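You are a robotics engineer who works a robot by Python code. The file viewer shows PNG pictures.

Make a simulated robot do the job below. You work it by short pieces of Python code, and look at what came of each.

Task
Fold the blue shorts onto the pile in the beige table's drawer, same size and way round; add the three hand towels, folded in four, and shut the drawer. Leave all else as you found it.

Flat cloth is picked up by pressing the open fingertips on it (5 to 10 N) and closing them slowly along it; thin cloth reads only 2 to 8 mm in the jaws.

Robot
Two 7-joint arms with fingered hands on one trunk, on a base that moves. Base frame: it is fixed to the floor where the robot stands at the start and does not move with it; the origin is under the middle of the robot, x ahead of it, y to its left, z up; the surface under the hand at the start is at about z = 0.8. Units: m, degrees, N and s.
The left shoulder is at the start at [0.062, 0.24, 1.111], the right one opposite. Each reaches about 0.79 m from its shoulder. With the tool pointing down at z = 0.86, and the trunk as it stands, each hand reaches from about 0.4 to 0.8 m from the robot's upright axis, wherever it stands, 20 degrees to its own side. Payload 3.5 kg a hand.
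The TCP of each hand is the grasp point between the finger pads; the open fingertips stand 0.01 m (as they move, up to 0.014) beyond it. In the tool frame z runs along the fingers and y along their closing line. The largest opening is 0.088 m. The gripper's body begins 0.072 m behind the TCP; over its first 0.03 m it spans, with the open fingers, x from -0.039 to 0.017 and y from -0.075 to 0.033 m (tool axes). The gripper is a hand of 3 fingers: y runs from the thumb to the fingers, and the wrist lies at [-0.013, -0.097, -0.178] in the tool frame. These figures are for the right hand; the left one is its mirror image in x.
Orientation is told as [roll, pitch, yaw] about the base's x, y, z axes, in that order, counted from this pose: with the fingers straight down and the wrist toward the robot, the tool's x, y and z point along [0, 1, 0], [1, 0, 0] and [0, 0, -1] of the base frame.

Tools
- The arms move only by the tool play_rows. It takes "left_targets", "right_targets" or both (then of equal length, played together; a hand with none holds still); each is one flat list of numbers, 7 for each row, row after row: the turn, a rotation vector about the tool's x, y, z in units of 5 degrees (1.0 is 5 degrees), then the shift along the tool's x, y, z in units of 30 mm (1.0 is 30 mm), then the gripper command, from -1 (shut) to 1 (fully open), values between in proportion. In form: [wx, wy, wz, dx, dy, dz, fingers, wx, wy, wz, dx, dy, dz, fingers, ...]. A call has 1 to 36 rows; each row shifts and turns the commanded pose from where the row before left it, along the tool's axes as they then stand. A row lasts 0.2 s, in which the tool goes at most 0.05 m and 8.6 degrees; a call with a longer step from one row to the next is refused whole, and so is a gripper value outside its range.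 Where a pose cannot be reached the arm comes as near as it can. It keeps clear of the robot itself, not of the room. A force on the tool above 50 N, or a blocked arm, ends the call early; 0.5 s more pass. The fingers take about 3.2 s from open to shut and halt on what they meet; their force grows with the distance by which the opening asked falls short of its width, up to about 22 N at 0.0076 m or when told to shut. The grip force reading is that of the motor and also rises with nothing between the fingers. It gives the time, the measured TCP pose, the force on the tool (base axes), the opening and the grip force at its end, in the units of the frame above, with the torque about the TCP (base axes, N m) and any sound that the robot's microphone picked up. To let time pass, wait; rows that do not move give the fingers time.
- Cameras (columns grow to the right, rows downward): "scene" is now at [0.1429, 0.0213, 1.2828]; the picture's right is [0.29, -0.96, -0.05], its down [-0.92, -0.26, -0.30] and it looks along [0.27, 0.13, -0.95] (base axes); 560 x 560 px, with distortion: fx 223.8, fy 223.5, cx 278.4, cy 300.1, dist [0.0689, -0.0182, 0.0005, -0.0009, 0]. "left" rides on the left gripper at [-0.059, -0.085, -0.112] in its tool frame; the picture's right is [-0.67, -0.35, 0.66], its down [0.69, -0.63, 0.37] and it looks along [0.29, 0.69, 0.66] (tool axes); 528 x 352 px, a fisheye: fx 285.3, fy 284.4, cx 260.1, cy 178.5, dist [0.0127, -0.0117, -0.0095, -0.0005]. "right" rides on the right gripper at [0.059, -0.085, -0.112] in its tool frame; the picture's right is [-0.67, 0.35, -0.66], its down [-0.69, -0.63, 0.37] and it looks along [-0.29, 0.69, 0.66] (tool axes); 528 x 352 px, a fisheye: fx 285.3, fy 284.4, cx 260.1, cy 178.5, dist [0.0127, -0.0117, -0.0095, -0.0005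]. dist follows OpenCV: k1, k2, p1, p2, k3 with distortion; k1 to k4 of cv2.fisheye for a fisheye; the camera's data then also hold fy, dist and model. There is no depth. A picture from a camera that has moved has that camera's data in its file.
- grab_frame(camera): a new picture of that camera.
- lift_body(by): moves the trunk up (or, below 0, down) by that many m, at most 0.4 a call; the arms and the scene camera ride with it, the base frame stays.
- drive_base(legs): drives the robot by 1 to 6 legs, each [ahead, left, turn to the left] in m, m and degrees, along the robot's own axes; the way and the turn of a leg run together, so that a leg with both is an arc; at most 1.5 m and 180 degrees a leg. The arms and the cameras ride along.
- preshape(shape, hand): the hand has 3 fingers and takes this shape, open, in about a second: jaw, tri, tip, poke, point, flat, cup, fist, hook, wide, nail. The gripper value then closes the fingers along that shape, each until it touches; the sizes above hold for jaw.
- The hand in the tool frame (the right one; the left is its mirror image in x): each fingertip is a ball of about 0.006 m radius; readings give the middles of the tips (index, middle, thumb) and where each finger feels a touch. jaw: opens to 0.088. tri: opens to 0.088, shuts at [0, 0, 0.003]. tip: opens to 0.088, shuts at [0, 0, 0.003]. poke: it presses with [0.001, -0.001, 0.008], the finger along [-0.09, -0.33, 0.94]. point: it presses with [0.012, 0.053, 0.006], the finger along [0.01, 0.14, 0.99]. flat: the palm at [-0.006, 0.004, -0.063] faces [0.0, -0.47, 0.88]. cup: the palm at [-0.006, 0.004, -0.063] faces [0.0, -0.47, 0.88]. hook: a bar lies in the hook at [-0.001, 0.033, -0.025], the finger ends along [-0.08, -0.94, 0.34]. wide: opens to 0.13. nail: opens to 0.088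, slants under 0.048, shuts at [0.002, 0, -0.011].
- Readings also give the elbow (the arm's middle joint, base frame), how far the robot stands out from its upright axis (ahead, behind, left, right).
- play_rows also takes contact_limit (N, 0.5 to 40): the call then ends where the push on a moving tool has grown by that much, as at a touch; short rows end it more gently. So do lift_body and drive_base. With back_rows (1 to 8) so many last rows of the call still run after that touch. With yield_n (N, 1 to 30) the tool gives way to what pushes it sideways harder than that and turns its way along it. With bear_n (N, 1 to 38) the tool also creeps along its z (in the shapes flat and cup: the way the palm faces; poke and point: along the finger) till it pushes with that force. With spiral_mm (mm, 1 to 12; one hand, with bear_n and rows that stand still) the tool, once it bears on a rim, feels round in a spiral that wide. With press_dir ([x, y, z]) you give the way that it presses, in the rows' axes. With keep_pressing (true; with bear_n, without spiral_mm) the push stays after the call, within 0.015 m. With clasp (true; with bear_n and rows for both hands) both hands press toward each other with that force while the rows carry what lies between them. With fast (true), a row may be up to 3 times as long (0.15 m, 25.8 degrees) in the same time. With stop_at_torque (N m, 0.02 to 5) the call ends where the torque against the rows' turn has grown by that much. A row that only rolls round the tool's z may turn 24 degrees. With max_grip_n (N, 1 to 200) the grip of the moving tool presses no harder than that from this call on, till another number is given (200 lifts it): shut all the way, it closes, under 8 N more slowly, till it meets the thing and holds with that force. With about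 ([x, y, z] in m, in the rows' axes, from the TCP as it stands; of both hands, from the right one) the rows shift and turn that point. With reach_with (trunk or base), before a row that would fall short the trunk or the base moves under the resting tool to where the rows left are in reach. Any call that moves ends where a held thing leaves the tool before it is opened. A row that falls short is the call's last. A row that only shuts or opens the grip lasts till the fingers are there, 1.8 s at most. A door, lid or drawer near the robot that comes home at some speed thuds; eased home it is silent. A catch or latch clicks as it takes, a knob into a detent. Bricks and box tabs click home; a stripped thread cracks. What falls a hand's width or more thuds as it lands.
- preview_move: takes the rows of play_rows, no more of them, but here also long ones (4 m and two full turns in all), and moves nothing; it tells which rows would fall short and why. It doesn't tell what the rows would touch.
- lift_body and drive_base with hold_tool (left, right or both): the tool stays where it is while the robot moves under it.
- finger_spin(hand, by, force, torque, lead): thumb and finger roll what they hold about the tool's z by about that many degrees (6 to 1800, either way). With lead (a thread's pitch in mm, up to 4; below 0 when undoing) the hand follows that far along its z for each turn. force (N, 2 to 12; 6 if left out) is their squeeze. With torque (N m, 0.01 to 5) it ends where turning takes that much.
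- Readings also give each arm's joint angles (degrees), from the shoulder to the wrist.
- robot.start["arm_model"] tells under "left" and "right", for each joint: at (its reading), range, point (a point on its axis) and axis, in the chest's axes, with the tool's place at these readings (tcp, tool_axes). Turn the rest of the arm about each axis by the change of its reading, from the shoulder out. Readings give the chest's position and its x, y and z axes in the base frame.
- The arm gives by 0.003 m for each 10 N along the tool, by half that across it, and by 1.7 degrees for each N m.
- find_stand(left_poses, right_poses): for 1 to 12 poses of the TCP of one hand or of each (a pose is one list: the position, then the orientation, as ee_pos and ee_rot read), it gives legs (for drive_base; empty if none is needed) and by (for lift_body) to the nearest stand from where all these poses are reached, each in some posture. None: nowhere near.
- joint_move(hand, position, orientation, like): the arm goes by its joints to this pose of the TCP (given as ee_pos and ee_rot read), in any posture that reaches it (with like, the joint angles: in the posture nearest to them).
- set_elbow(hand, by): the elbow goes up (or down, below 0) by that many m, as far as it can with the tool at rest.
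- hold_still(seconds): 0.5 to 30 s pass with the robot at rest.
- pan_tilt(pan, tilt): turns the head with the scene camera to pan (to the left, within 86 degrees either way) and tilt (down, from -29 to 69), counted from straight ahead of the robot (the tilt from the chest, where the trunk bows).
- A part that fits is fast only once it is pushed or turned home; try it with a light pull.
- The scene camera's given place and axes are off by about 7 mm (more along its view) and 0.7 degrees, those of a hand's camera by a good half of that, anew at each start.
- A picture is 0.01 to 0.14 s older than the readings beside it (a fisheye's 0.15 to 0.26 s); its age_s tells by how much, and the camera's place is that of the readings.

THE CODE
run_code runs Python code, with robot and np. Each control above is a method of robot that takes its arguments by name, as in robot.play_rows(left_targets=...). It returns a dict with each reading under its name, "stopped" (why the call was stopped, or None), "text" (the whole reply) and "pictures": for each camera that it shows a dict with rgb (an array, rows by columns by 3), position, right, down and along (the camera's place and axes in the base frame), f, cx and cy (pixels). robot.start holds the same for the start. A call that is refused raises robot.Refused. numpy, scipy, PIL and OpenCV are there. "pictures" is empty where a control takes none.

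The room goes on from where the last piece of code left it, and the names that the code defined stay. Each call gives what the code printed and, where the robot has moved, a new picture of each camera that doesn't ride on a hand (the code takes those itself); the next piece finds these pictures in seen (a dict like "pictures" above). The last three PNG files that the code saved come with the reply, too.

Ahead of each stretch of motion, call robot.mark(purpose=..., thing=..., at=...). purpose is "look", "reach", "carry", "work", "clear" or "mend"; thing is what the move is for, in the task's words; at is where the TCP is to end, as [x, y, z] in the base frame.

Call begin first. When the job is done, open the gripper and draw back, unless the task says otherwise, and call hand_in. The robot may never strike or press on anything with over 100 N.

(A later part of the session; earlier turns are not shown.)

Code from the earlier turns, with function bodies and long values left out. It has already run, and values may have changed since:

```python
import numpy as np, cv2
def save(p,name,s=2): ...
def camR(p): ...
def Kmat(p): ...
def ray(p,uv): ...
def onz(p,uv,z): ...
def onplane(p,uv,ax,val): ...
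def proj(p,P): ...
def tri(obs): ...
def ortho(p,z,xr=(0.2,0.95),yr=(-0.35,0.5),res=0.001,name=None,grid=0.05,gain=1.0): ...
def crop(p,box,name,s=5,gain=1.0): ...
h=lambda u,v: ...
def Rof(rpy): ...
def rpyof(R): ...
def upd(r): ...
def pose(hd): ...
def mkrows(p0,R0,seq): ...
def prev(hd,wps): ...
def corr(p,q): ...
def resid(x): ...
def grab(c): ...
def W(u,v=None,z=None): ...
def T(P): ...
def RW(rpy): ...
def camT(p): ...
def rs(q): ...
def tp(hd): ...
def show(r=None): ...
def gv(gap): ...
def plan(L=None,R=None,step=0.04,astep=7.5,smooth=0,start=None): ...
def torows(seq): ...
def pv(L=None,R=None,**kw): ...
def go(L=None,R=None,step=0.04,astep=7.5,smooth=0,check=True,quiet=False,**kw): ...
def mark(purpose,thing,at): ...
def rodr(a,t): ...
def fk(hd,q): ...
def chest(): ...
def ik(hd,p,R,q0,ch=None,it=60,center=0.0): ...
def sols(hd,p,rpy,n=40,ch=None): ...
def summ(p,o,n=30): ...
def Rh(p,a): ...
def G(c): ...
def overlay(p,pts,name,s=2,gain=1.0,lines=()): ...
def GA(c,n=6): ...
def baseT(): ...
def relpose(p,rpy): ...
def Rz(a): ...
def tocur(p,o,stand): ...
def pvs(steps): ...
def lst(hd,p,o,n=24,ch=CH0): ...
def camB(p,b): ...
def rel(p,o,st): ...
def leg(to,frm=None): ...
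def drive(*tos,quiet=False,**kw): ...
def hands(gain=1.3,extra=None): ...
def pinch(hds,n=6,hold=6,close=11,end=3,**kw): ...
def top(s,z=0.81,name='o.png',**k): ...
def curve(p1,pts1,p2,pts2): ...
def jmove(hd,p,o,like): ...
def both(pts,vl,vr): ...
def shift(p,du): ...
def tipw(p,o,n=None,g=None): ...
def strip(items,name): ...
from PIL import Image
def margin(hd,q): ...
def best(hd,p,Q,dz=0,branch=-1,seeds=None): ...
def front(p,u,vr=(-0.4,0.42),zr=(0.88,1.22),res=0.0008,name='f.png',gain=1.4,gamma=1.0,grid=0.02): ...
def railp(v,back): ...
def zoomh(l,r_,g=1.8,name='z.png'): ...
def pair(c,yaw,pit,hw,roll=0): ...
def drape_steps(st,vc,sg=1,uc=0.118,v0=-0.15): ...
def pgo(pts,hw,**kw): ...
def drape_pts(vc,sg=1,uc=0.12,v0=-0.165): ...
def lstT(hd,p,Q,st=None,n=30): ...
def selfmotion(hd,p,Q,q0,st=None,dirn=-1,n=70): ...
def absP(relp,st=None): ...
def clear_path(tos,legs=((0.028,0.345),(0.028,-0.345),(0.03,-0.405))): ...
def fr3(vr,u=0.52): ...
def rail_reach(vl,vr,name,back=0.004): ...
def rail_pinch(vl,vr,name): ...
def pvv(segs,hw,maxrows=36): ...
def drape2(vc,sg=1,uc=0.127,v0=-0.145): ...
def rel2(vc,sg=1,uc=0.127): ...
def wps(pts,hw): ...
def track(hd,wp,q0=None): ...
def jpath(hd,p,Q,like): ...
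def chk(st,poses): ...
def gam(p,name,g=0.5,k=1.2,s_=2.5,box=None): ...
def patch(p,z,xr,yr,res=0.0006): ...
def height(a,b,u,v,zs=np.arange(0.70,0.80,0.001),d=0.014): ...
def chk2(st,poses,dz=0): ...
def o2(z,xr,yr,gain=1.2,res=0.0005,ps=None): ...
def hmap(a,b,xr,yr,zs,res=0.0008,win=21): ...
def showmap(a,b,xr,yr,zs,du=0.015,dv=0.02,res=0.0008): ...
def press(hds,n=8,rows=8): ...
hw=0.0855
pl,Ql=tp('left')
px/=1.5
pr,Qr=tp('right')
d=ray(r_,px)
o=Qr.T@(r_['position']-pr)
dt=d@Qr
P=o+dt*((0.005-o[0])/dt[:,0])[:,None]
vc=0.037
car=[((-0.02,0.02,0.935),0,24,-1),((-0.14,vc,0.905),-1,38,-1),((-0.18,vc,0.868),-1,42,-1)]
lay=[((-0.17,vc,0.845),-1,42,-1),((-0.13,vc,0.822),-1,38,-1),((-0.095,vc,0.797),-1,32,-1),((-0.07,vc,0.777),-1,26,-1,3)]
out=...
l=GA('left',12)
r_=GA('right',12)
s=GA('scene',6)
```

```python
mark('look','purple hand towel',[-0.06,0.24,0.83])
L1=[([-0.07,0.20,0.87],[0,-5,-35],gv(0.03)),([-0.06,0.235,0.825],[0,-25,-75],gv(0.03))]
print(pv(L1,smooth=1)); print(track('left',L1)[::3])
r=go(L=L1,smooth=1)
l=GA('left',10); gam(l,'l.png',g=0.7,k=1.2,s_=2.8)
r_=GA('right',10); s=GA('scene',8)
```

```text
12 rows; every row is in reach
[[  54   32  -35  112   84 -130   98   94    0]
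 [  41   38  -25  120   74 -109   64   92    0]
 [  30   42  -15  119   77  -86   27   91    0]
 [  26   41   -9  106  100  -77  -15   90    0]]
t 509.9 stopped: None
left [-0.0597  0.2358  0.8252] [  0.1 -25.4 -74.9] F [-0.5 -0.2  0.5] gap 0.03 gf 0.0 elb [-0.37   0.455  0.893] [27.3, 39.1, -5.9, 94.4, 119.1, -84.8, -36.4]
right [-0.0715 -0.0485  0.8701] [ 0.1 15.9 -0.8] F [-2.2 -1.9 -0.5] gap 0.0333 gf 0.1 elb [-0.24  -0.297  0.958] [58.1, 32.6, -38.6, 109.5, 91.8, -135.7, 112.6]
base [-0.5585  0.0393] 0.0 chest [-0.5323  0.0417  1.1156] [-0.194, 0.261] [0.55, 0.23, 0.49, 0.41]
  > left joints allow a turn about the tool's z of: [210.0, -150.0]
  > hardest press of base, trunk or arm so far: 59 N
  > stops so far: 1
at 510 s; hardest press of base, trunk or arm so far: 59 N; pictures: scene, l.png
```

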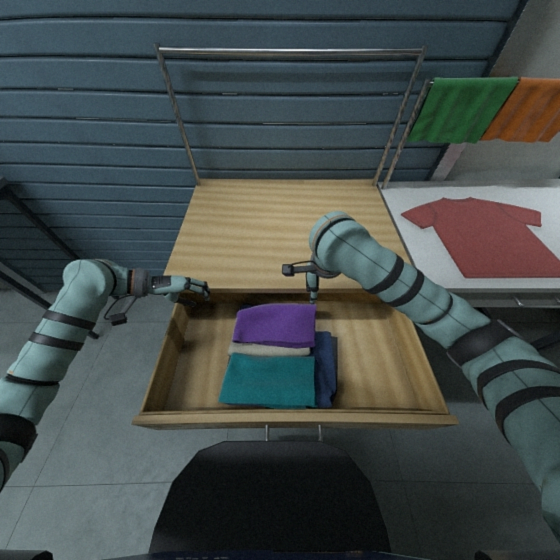

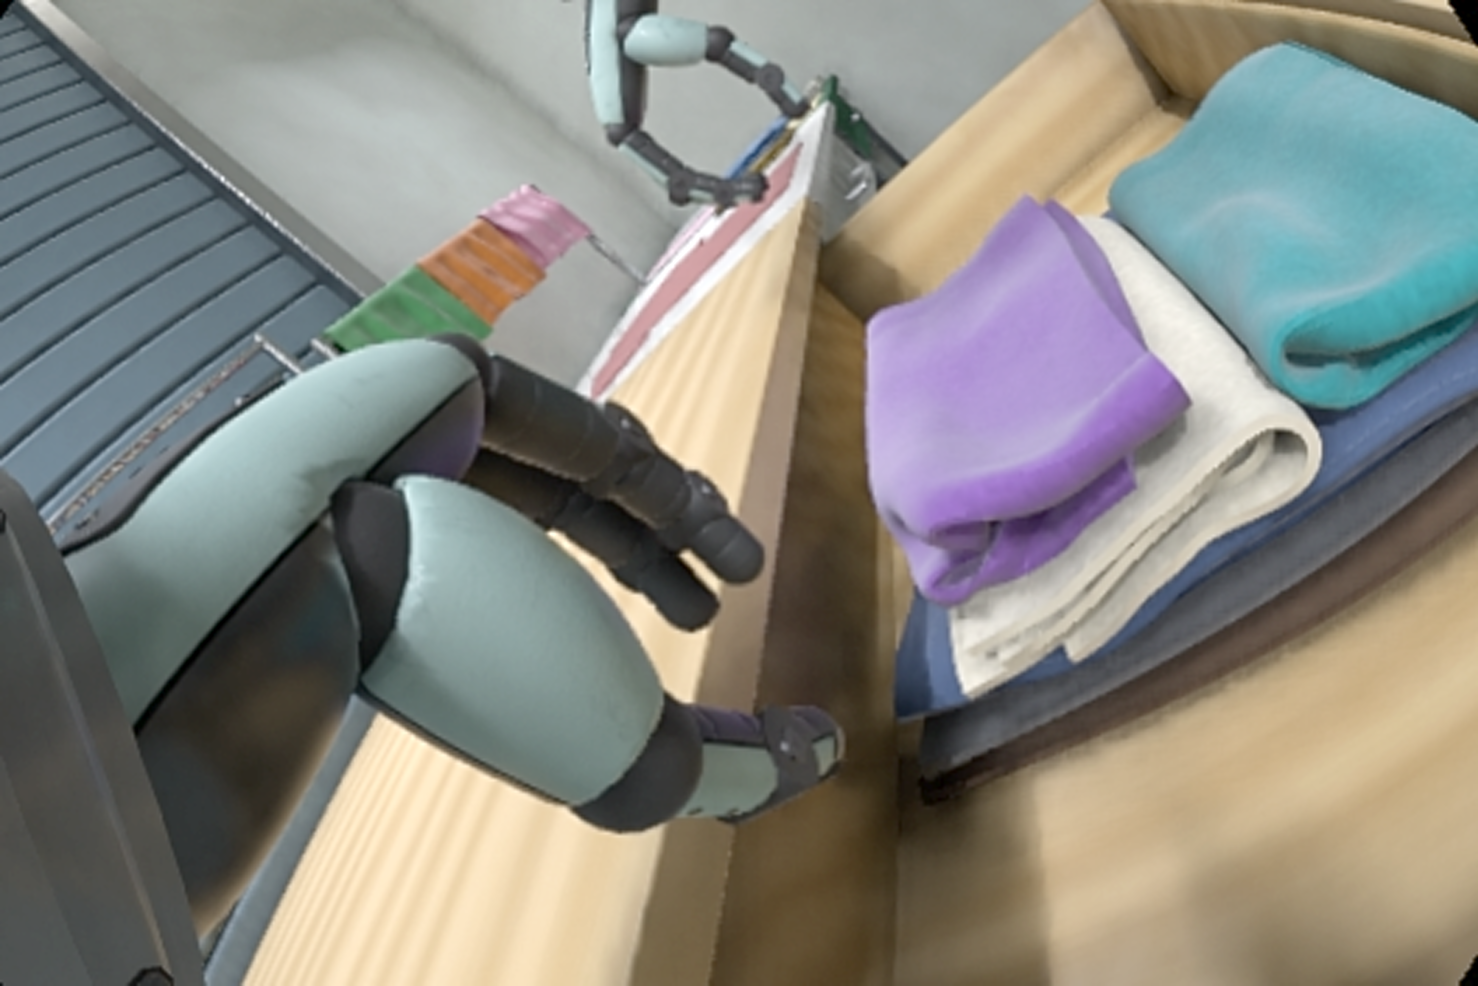

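```python
import inspect
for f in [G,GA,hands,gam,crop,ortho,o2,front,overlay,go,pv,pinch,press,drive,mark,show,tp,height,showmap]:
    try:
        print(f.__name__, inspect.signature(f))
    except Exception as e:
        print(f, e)
print(tp('left'),tp('right'),baseT())
s=GA('scene'); l=GA('left'); r_=GA('right')
from PIL import Image
Image.fromarray(s['rgb'].astype(np.uint8)).resize((1120,1120),Image.LANCZOS).save('s.png')
Image.fromarray(l['rgb'].astype(np.uint8)).resize((1056,704),Image.LANCZOS).save('l.png')
Image.fromarray(r_['rgb'].astype(np.uint8)).resize((1056,704),Image.LANCZOS).save('r.png')
```

```text
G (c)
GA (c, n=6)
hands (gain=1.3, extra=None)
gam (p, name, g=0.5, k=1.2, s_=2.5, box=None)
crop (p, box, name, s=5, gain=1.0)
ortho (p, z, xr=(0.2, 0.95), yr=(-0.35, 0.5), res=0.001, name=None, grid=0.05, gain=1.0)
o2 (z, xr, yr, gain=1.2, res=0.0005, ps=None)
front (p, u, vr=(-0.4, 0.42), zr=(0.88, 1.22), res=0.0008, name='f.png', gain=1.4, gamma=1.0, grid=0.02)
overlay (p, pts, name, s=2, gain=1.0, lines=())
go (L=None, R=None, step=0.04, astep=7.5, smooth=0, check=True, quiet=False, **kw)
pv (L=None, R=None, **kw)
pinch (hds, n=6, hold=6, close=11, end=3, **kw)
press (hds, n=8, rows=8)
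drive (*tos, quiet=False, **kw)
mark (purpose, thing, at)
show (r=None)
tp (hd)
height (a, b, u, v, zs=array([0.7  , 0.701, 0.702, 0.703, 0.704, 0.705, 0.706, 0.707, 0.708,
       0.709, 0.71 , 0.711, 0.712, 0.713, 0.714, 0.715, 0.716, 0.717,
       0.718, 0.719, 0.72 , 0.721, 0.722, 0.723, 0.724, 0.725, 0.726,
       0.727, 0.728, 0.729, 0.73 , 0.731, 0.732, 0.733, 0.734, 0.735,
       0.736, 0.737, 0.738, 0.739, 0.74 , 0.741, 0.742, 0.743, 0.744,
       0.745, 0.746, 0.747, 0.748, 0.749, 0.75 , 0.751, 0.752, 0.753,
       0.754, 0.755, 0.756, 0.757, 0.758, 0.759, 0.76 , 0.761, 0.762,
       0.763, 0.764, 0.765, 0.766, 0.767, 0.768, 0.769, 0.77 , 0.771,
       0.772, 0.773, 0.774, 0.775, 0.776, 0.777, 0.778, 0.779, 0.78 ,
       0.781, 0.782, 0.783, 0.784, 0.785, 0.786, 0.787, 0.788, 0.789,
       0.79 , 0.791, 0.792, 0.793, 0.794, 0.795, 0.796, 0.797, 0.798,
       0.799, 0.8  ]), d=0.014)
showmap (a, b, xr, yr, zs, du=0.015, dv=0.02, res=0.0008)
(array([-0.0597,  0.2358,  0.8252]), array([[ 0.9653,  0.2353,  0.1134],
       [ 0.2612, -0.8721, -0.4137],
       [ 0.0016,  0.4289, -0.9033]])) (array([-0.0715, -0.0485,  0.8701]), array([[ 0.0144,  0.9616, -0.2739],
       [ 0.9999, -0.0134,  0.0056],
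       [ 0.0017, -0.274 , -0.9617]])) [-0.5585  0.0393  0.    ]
at 510 s; hardest press of base, trunk or arm so far: 59 N; pictures: s.png, l.png, r.png
```

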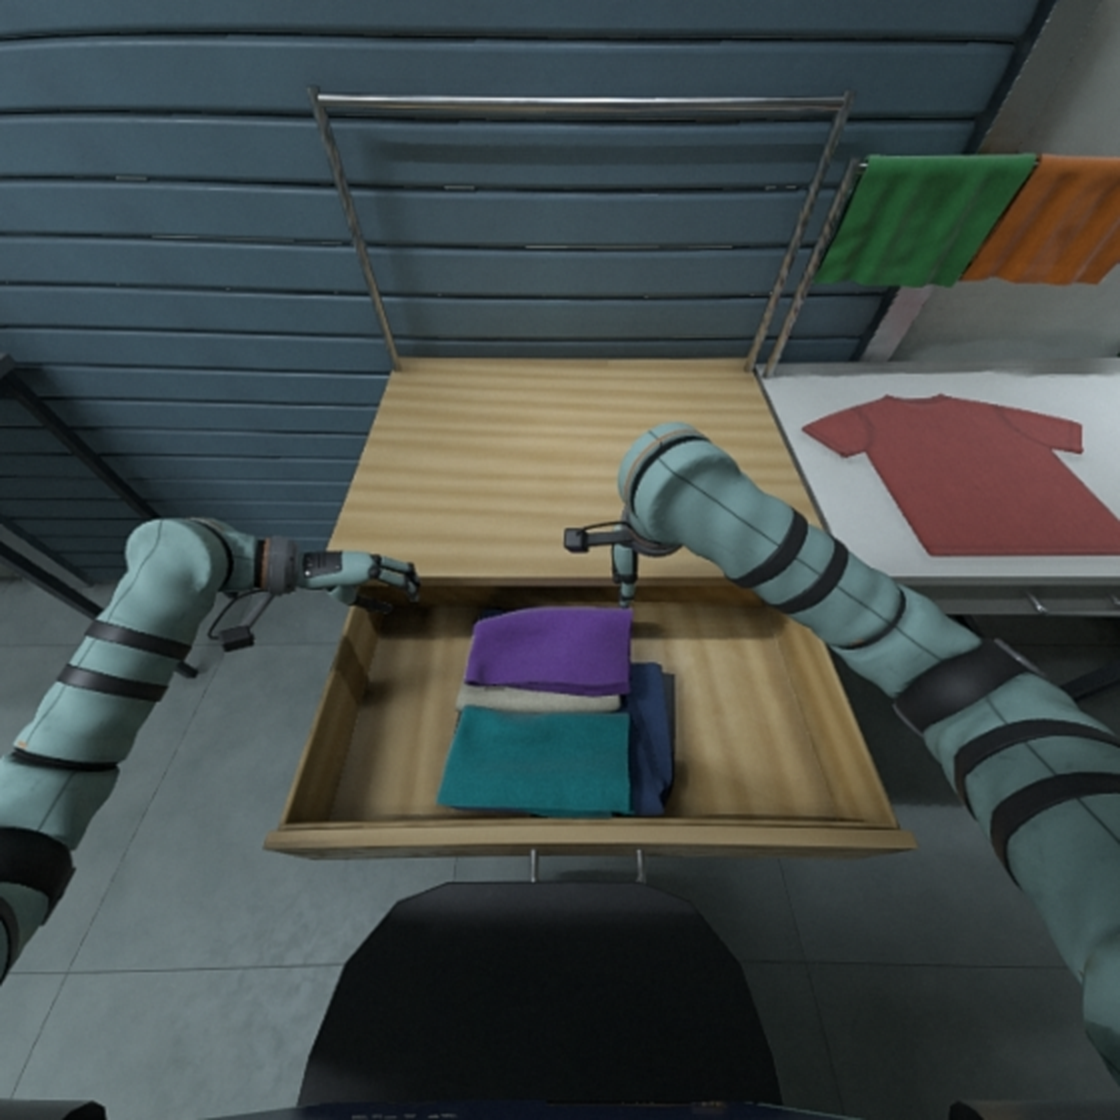

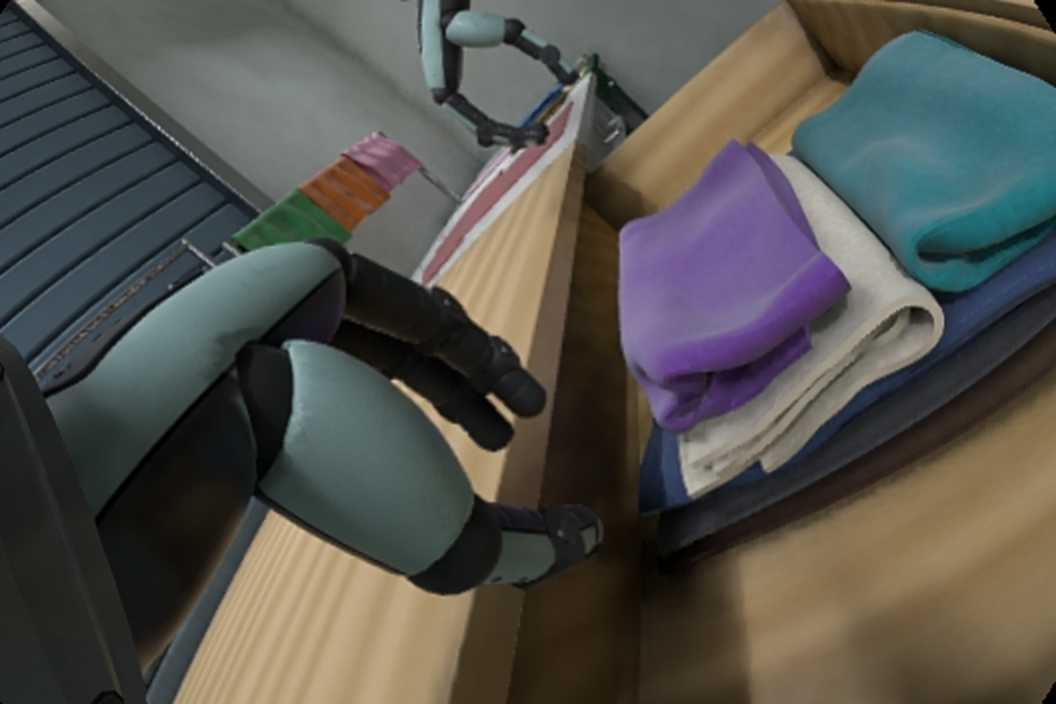

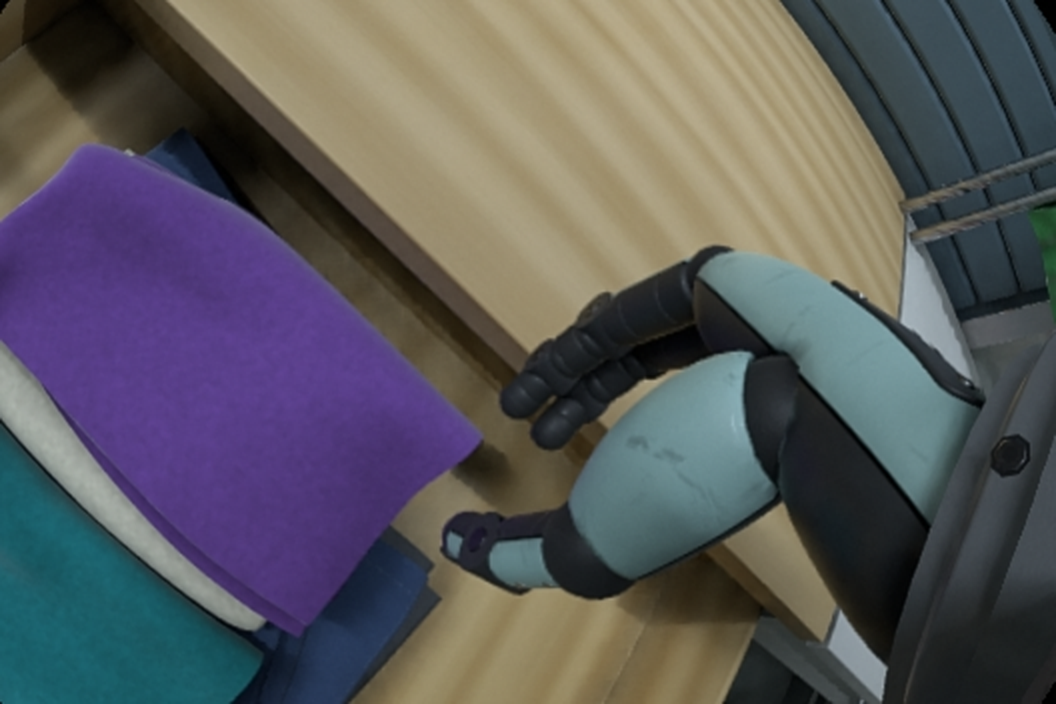

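```python
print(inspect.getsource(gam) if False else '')
gam(l,'l.png',g=0.7,k=1.15,s_=6,box=(290,50,490,270))
crop(s,(215,280,350,420),'s.png',s=8,gain=1.4)
print(l['position'],r_['position'],s['position'])
```

```text
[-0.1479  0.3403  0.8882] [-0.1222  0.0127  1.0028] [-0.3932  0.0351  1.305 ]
at 510 s; hardest press of base, trunk or arm so far: 59 N; pictures: l.png, s.png
```

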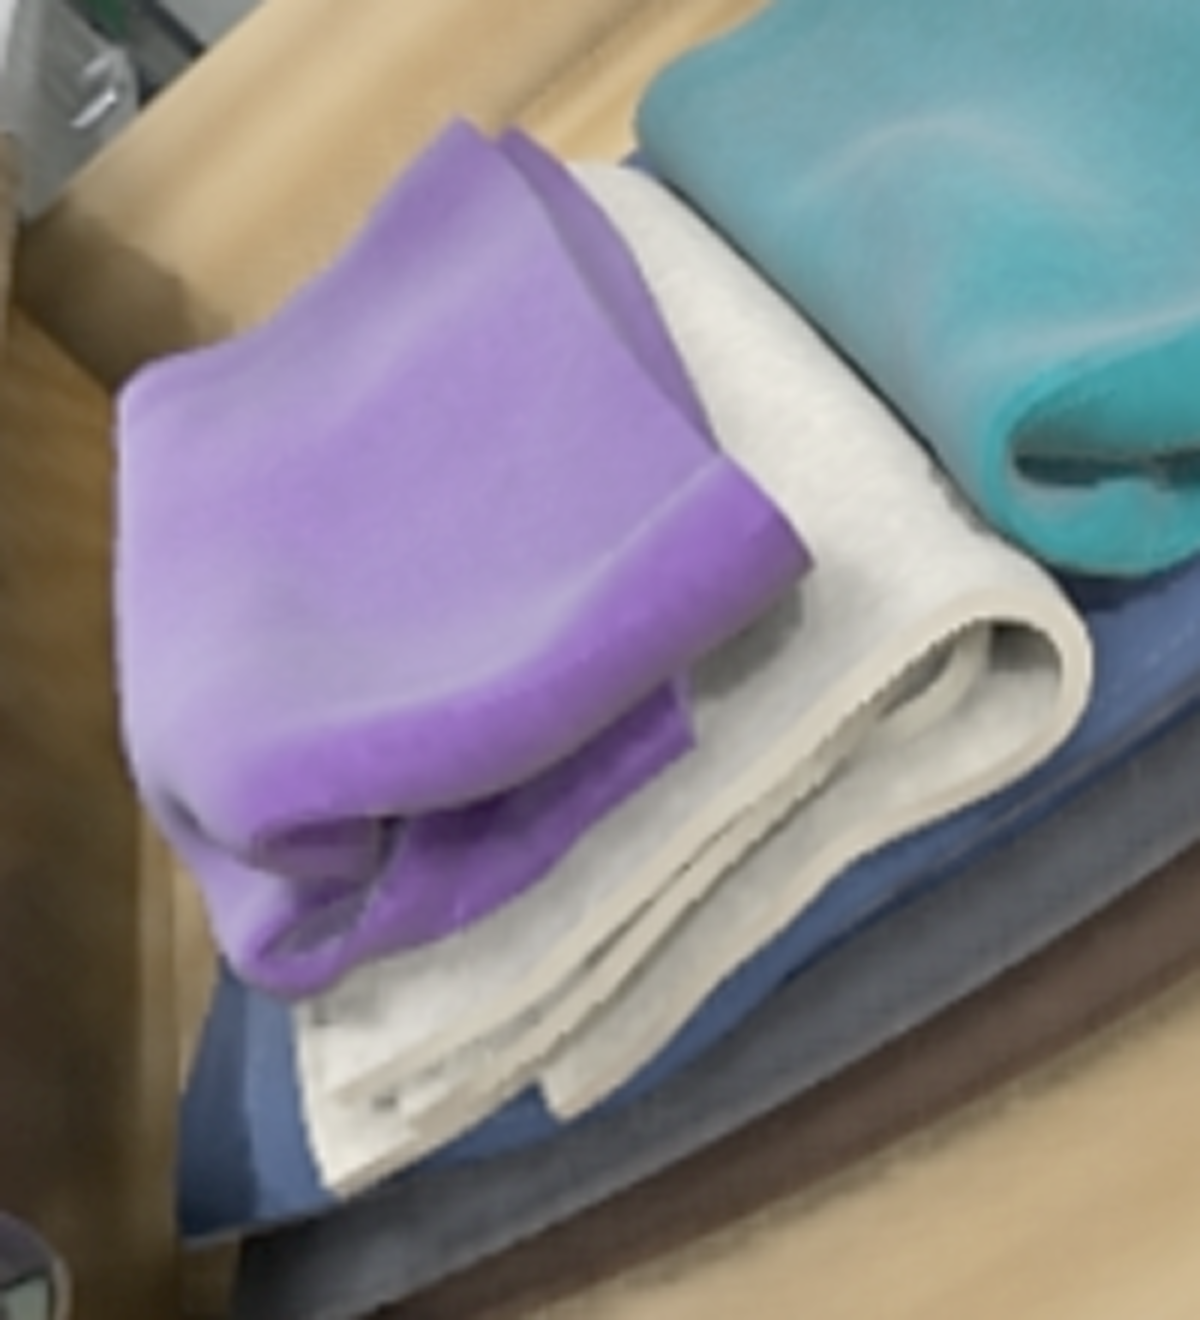

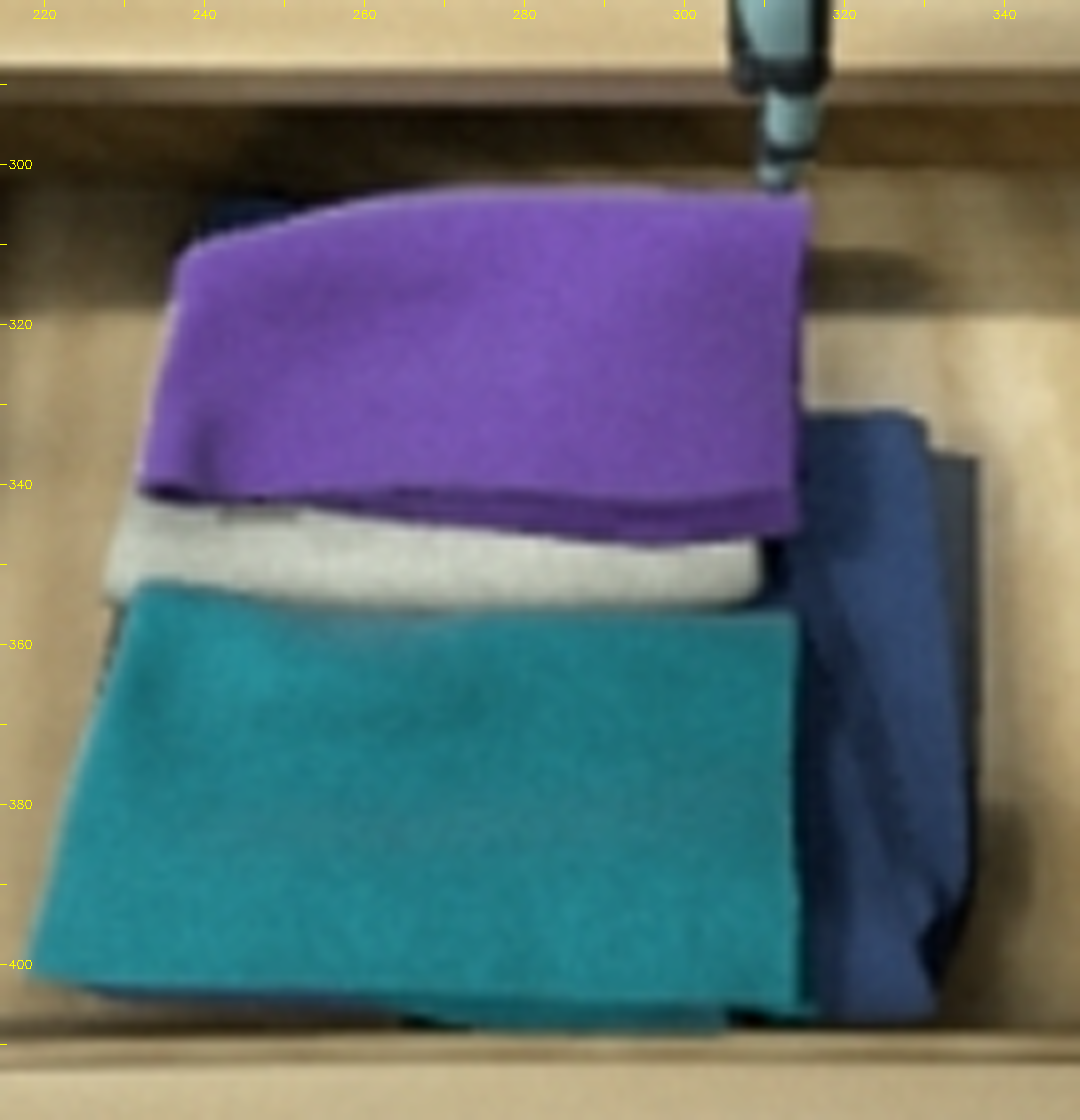

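```python
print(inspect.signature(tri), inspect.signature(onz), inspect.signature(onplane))
def Lp(x,y): return (290+x/6,50+y/6)
def Sp(x,y): return (215+x/8,280+y/8)
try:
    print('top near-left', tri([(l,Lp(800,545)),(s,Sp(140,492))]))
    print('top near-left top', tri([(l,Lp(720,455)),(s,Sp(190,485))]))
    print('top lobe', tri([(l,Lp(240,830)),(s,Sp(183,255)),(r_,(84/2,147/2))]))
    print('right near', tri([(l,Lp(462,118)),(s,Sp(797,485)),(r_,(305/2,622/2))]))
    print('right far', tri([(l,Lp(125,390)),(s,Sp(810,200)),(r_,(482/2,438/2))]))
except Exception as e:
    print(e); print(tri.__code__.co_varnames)
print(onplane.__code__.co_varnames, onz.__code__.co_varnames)
```

```text
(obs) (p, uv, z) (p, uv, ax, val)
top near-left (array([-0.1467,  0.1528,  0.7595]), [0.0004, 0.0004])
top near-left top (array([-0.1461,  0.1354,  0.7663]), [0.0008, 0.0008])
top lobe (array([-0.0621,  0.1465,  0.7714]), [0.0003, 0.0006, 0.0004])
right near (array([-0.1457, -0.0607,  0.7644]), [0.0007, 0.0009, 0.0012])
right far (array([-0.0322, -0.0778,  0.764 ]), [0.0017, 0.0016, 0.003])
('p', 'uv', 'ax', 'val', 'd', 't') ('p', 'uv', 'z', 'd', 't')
at 510 s; hardest press of base, trunk or arm so far: 59 N; pictures: none, as the robot has not moved
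```

```python
import cv2
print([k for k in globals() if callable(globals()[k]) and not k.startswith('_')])
def side(p,v,ur=(-0.32,0.04),zr=(0.70,0.82),res=0.0003,name='f.png',g=0.7,k=1.15):
    us=np.arange(ur[1],ur[0],-res); zs=np.arange(zr[1],zr[0],-res)
    U,Z=np.meshgrid(us,zs)
    P=np.stack([U,np.full_like(U,v),Z],-1).reshape(-1,3)
    uv=proj(p,P).reshape(U.shape+(2,)).astype(np.float32)
    im=cv2.remap(p['rgb'].astype(np.float32),uv[...,0],uv[...,1],cv2.INTER_CUBIC)
    im=np.clip(255*k*np.clip(im/255,0,1)**g,0,255).astype(np.uint8).copy()
    for z in np.arange(zr[0],zr[1]+1e-6,0.01):
        y=int((zr[1]-z)/res); c=(255,0,0) if abs(z-0.78)<1e-4 else (255,255,0)
        cv2.line(im,(0,y),(im.shape[1] if c==(255,0,0) else 40,y),c,1); cv2.putText(im,'%.2f'%z,(42,y+4),0,0.4,c,1)
    for u in np.arange(np.ceil(ur[0]/0.02)*0.02,ur[1],0.02):
        x=int((ur[1]-u)/res); cv2.line(im,(x,0),(x,12),(255,255,0),1); cv2.putText(im,'%.2f'%u,(x-18,26),0,0.4,(255,255,0),1)
    Image.fromarray(im).save(name)
side(l,0.145,ur=(-0.24,0.04),zr=(0.70,0.84),res=0.00025,name='f.png')
gam(r_,'r.png',g=0.7,k=1.15,s_=4,box=(0,30,270,340))
```

```text
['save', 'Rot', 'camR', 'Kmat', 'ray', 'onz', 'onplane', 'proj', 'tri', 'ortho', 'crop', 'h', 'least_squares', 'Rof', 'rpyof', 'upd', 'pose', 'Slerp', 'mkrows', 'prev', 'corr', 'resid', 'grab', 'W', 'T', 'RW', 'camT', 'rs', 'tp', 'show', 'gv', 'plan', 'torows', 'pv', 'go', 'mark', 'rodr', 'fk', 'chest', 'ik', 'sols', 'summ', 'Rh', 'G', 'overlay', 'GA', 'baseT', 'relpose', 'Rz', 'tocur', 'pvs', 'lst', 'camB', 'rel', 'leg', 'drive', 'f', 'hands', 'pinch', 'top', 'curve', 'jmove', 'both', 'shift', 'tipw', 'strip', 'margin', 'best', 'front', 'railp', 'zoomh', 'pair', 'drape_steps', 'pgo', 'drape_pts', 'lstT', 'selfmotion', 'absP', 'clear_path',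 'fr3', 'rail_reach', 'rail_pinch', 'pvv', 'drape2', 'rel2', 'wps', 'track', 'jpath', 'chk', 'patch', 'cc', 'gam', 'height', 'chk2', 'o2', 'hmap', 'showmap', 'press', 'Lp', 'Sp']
at 510 s; hardest press of base, trunk or arm so far: 59 N; pictures: f.png, r.png
```

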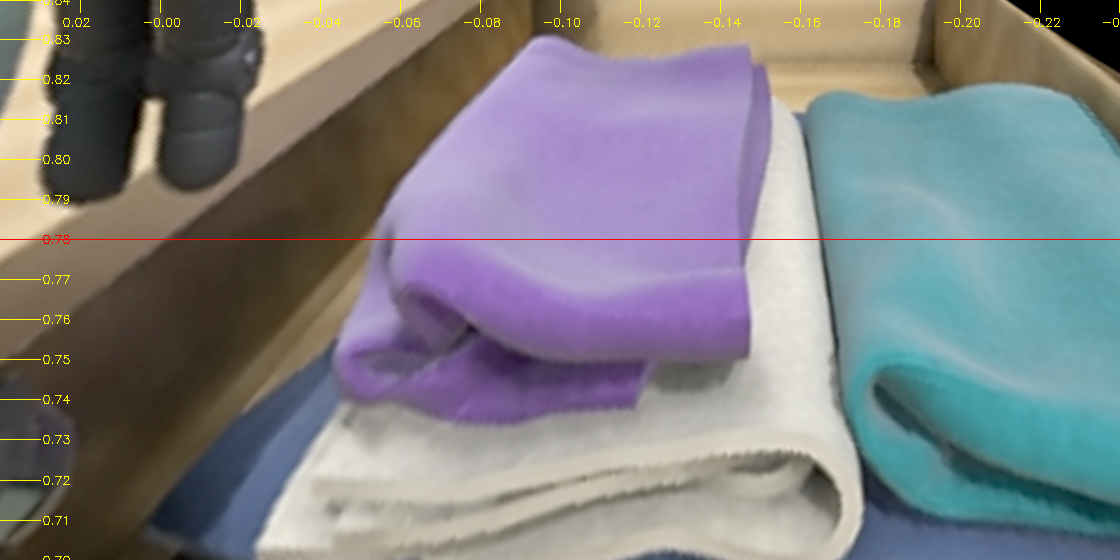

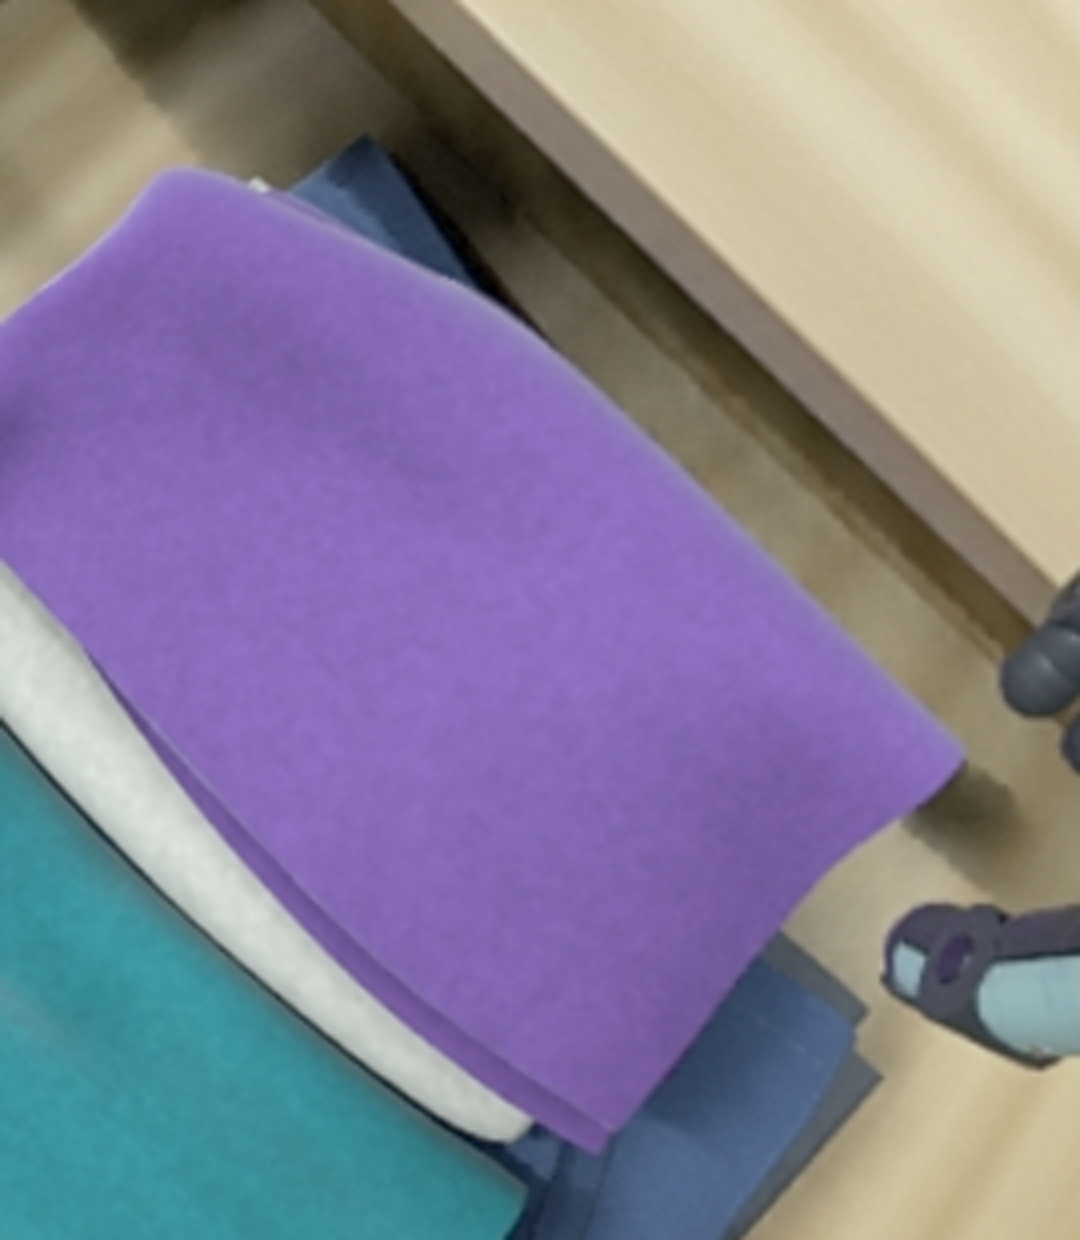

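```python
mark('reach','drawer front',[-0.352,0.27,0.735])
r=drive([-0.646,0.144,0])
show()
print(baseT())
W_=[([-0.25,0.36,0.845],[0,-40,-50],gv(0.02)),([-0.37,0.36,0.82],[0,-50,-40],gv(0.01)),([-0.37,0.325,0.79],[-4,-54,-36],gv(0.01))]
print(pv(L=W_))
```

```text
[[-0.0875, 0.1047, 0.0]] dt 1.7
t 511.6 stopped: None
left [-0.15    0.3422  0.8256] [  0.2 -25.  -75. ] F [ 0.5 -1.4 -2.1] gap 0.03 gf 0.0 elb [-0.458  0.56   0.894] [27.5, 39.3, -6.1, 94.5, 118.8, -84.8, -36.1]
right [-0.1621  0.0576  0.8707] [ 0.  15.8 -0.8] F [-1.6 -0.7  0.7] gap 0.0333 gf 0.0 elb [-0.331 -0.192  0.958] [58.1, 32.6, -38.7, 109.5, 91.8, -135.7, 112.6]
base [-0.6497  0.1471] -0.3 chest [-0.6232  0.148   1.1157] [-0.194, 0.26] [0.55, 0.26, 0.49, 0.41]
  > hardest press of base, trunk or arm so far: 59 N
  > stops so far: 1
t 511.6 stopped: None
left [-0.15    0.3422  0.8256] [  0.2 -25.  -75. ] F [ 0.5 -1.4 -2.1] gap 0.03 gf 0.0 elb [-0.458  0.56   0.894] [27.5, 39.3, -6.1, 94.5, 118.8, -84.8, -36.1]
right [-0.1621  0.0576  0.8707] [ 0.  15.8 -0.8] F [-1.6 -0.7  0.7] gap 0.0333 gf 0.0 elb [-0.331 -0.192  0.958] [58.1, 32.6, -38.7, 109.5, 91.8, -135.7, 112.6]
base [-0.6497  0.1471] -0.3 chest [-0.6232  0.148   1.1157] [-0.194, 0.26] [0.55, 0.26, 0.49, 0.41]
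[-0.6497  0.1471 -0.3   ]
10 rows; every row is in reach
at 512 s; hardest press of base, trunk or arm so far: 59 N; pictures: scene
```

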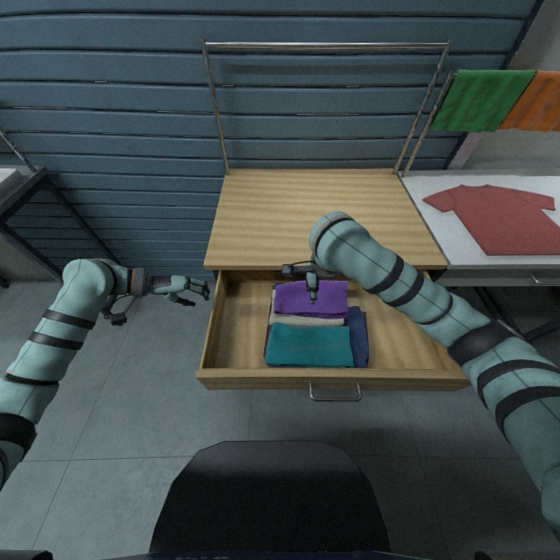

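```python
r=go(L=W_,smooth=1)
l=GA('left'); r_=GA('right'); s=GA('scene')
print(l['position'])
gam(l,'l.png',g=0.7,k=1.15,s_=2.4)
print(proj(l,np.array([[-0.06,0.14,0.78],[-0.03,-0.07,0.78]])))
```

```text
t 514.2 stopped: None
left [-0.3686  0.3234  0.7898] [ -4.1 -53.9 -36. ] F [-0.9 -1.9 -0.7] gap 0.0089 gf 0.1 elb [-0.793  0.422  0.888] [-35.9, 9.1, 2.5, 125.9, 127.4, -54.5, -86.2]
right [-0.1613  0.0562  0.8702] [ 0.1 15.9 -0.9] F [-2.5  0.   0.8] gap 0.0333 gf 0.0 elb [-0.331 -0.191  0.958] [58.0, 32.4, -38.5, 109.1, 91.5, -135.5, 112.1]
base [-0.6497  0.147 ] -0.3 chest [-0.6238  0.1464  1.1159] [-0.194, 0.26] [0.55, 0.26, 0.38, 0.41]
  > left joints allow a turn about the tool's z of: [140.0, -50.0]
  > hardest press of base, trunk or arm so far: 59 N
  > stops so far: 1
[-0.5133  0.3667  0.788 ]
[[310.7744 205.0093]
 [368.5446 152.85  ]]
at 514 s; hardest press of base, trunk or arm so far: 59 N; pictures: scene, l.png
```

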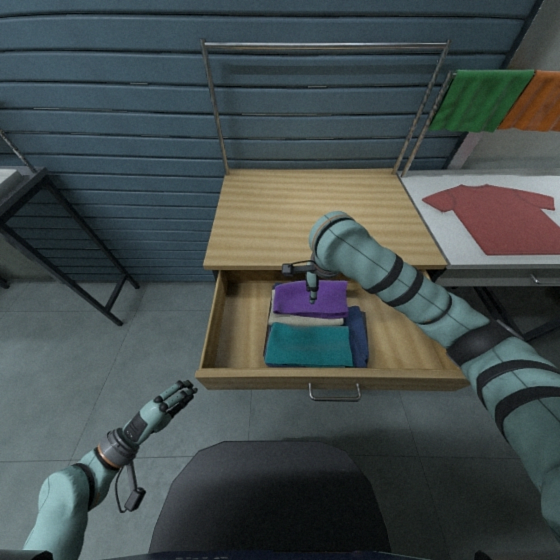

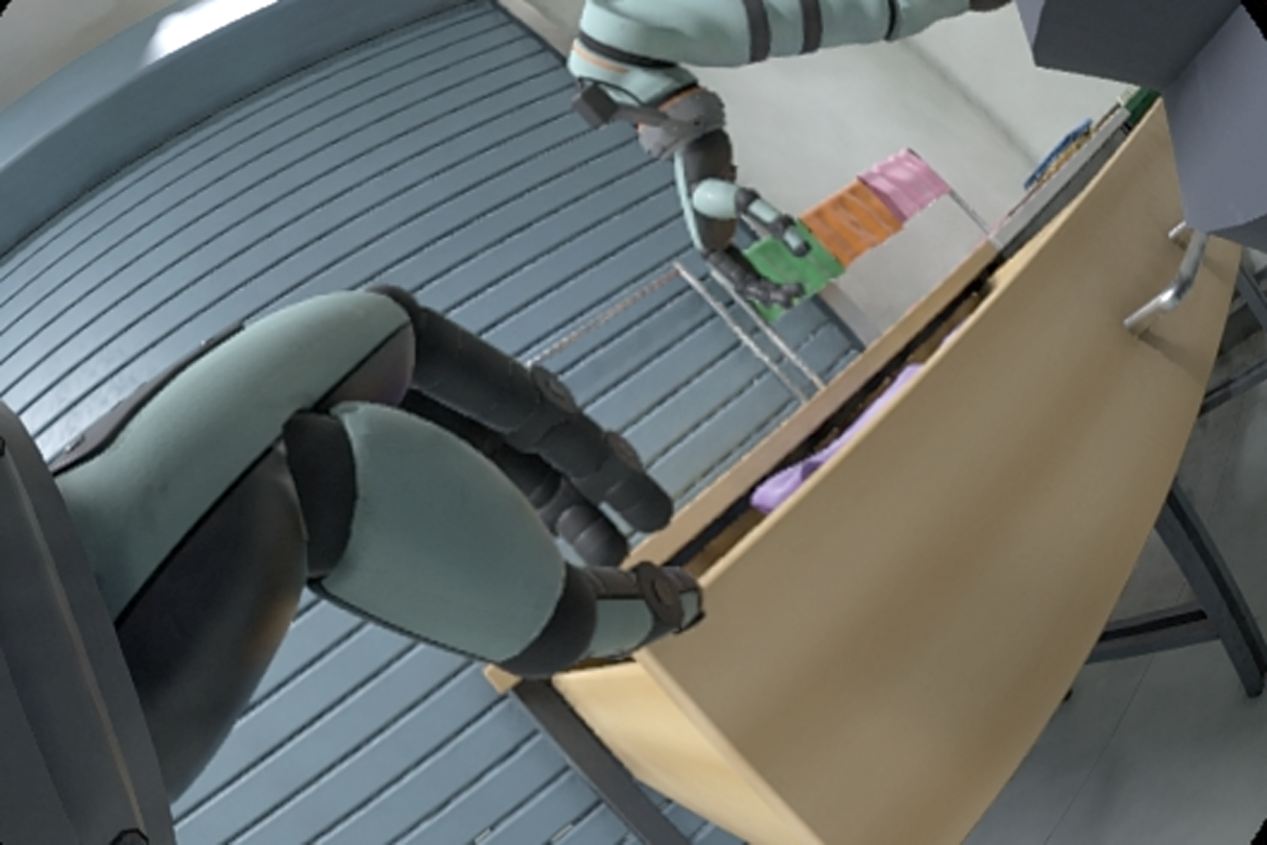

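```python
l=GA('left',16)
def frontv(p,u,vr,zr,res,name,g=0.7,k=1.15):
    vs=np.arange(vr[1],vr[0],-res); zs=np.arange(zr[1],zr[0],-res)
    V,Z=np.meshgrid(vs,zs)
    P=np.stack([np.full_like(V,u),V,Z],-1).reshape(-1,3)
    uv=proj(p,P).reshape(V.shape+(2,)).astype(np.float32)
    im=cv2.remap(p['rgb'].astype(np.float32),uv[...,0],uv[...,1],cv2.INTER_CUBIC)
    im=np.clip(255*k*np.clip(im/255,0,1)**g,0,255).astype(np.uint8).copy()
    for z in np.arange(zr[0],zr[1]+1e-6,0.01):
        y=int((zr[1]-z)/res); c=(255,255,0)
        cv2.line(im,(0,y),(40,y),c,1); cv2.line(im,(im.shape[1]-40,y),(im.shape[1],y),c,1); cv2.putText(im,'%.2f'%z,(42,y+4),0,0.4,c,1)
    for v in np.arange(np.ceil(vr[0]/0.02)*0.02,vr[1],0.02):
        x=int((vr[1]-v)/res); cv2.line(im,(x,0),(x,12),(255,255,0),1); cv2.putText(im,'%.2f'%v,(x-18,26),0,0.4,(255,255,0),1)
    Image.fromarray(im).save(name)
frontv(l,-0.055,(-0.18,0.22),(0.73,0.83),0.0003,'f.png')
gam(l,'l.png',g=0.7,k=1.15,s_=10,box=(295,125,415,230))
```

```text
at 514 s; hardest press of base, trunk or arm so far: 59 N; pictures: f.png, l.png
```

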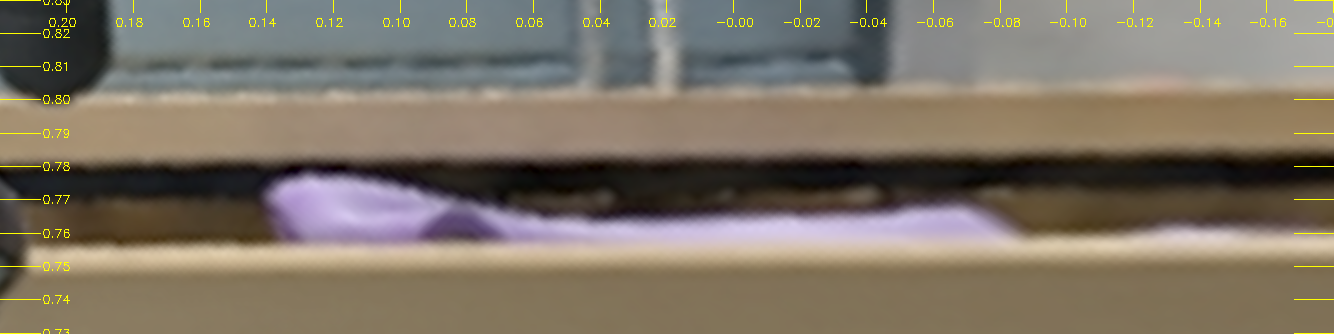

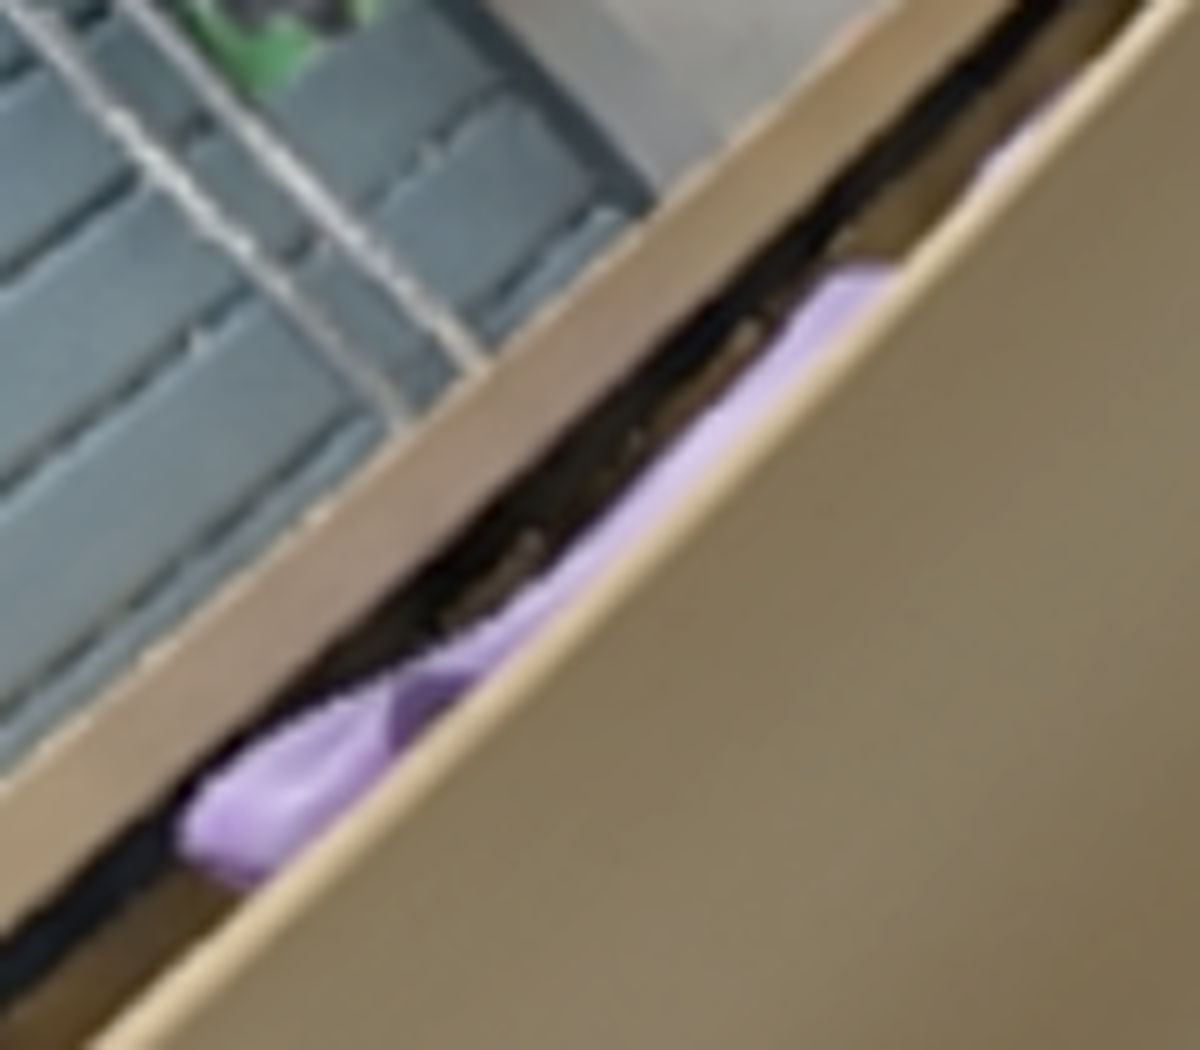

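```python
s0=s; r0=r_
o=[-8,-56,-30]; vv=0.27
W_=[([-0.365,0.29,0.75],o,None),([-0.352,vv,0.735],o,None),([-0.335,vv,0.735],o,None,2),([-0.24,vv,0.735],[-8,-56,-26],None,6)]
print(pv(L=W_))
mark('work','drawer',[-0.24,vv,0.735])
r=go(L=W_,step=0.025)
r_=GA('right'); s=GA('scene')
gam(r_,'r.png',g=0.7,k=1.15,s_=2.4)
crop(s,(190,255,400,400),'s.png',s=6,gain=1.4)
```

```text
11 rows; every row is in reach
t 517.3 stopped: None
left [-0.2422  0.2699  0.735 ] [ -7.5 -56.3 -26.4] F [-7.7 -3.7 -2.4] gap 0.0081 gf 0.0 elb [-0.683  0.42   0.825] [-13.2, 7.3, -8.7, 105.2, 127.5, -33.1, -103.2]
right [-0.1615  0.0556  0.8703] [ 0.2 15.9 -0.8] F [-1.5  0.4 -0.5] gap 0.0333 gf 0.0 elb [-0.331 -0.191  0.958] [58.1, 32.4, -38.5, 109.1, 91.7, -135.6, 112.2]
base [-0.6496  0.147 ] -0.3 chest [-0.6239  0.1457  1.1155] [-0.194, 0.26] [0.55, 0.26, 0.33, 0.41]
  > left_touch: [-, [0.0131, 0.0264, 0.0003], -]
  > left joints allow a turn about the tool's z of: [360.0, -70.0]
  > hardest press of base, trunk or arm so far: 59 N
  > stops so far: 1
at 517 s; hardest press of base, trunk or arm so far: 59 N; pictures: scene, r.png, s.png
```

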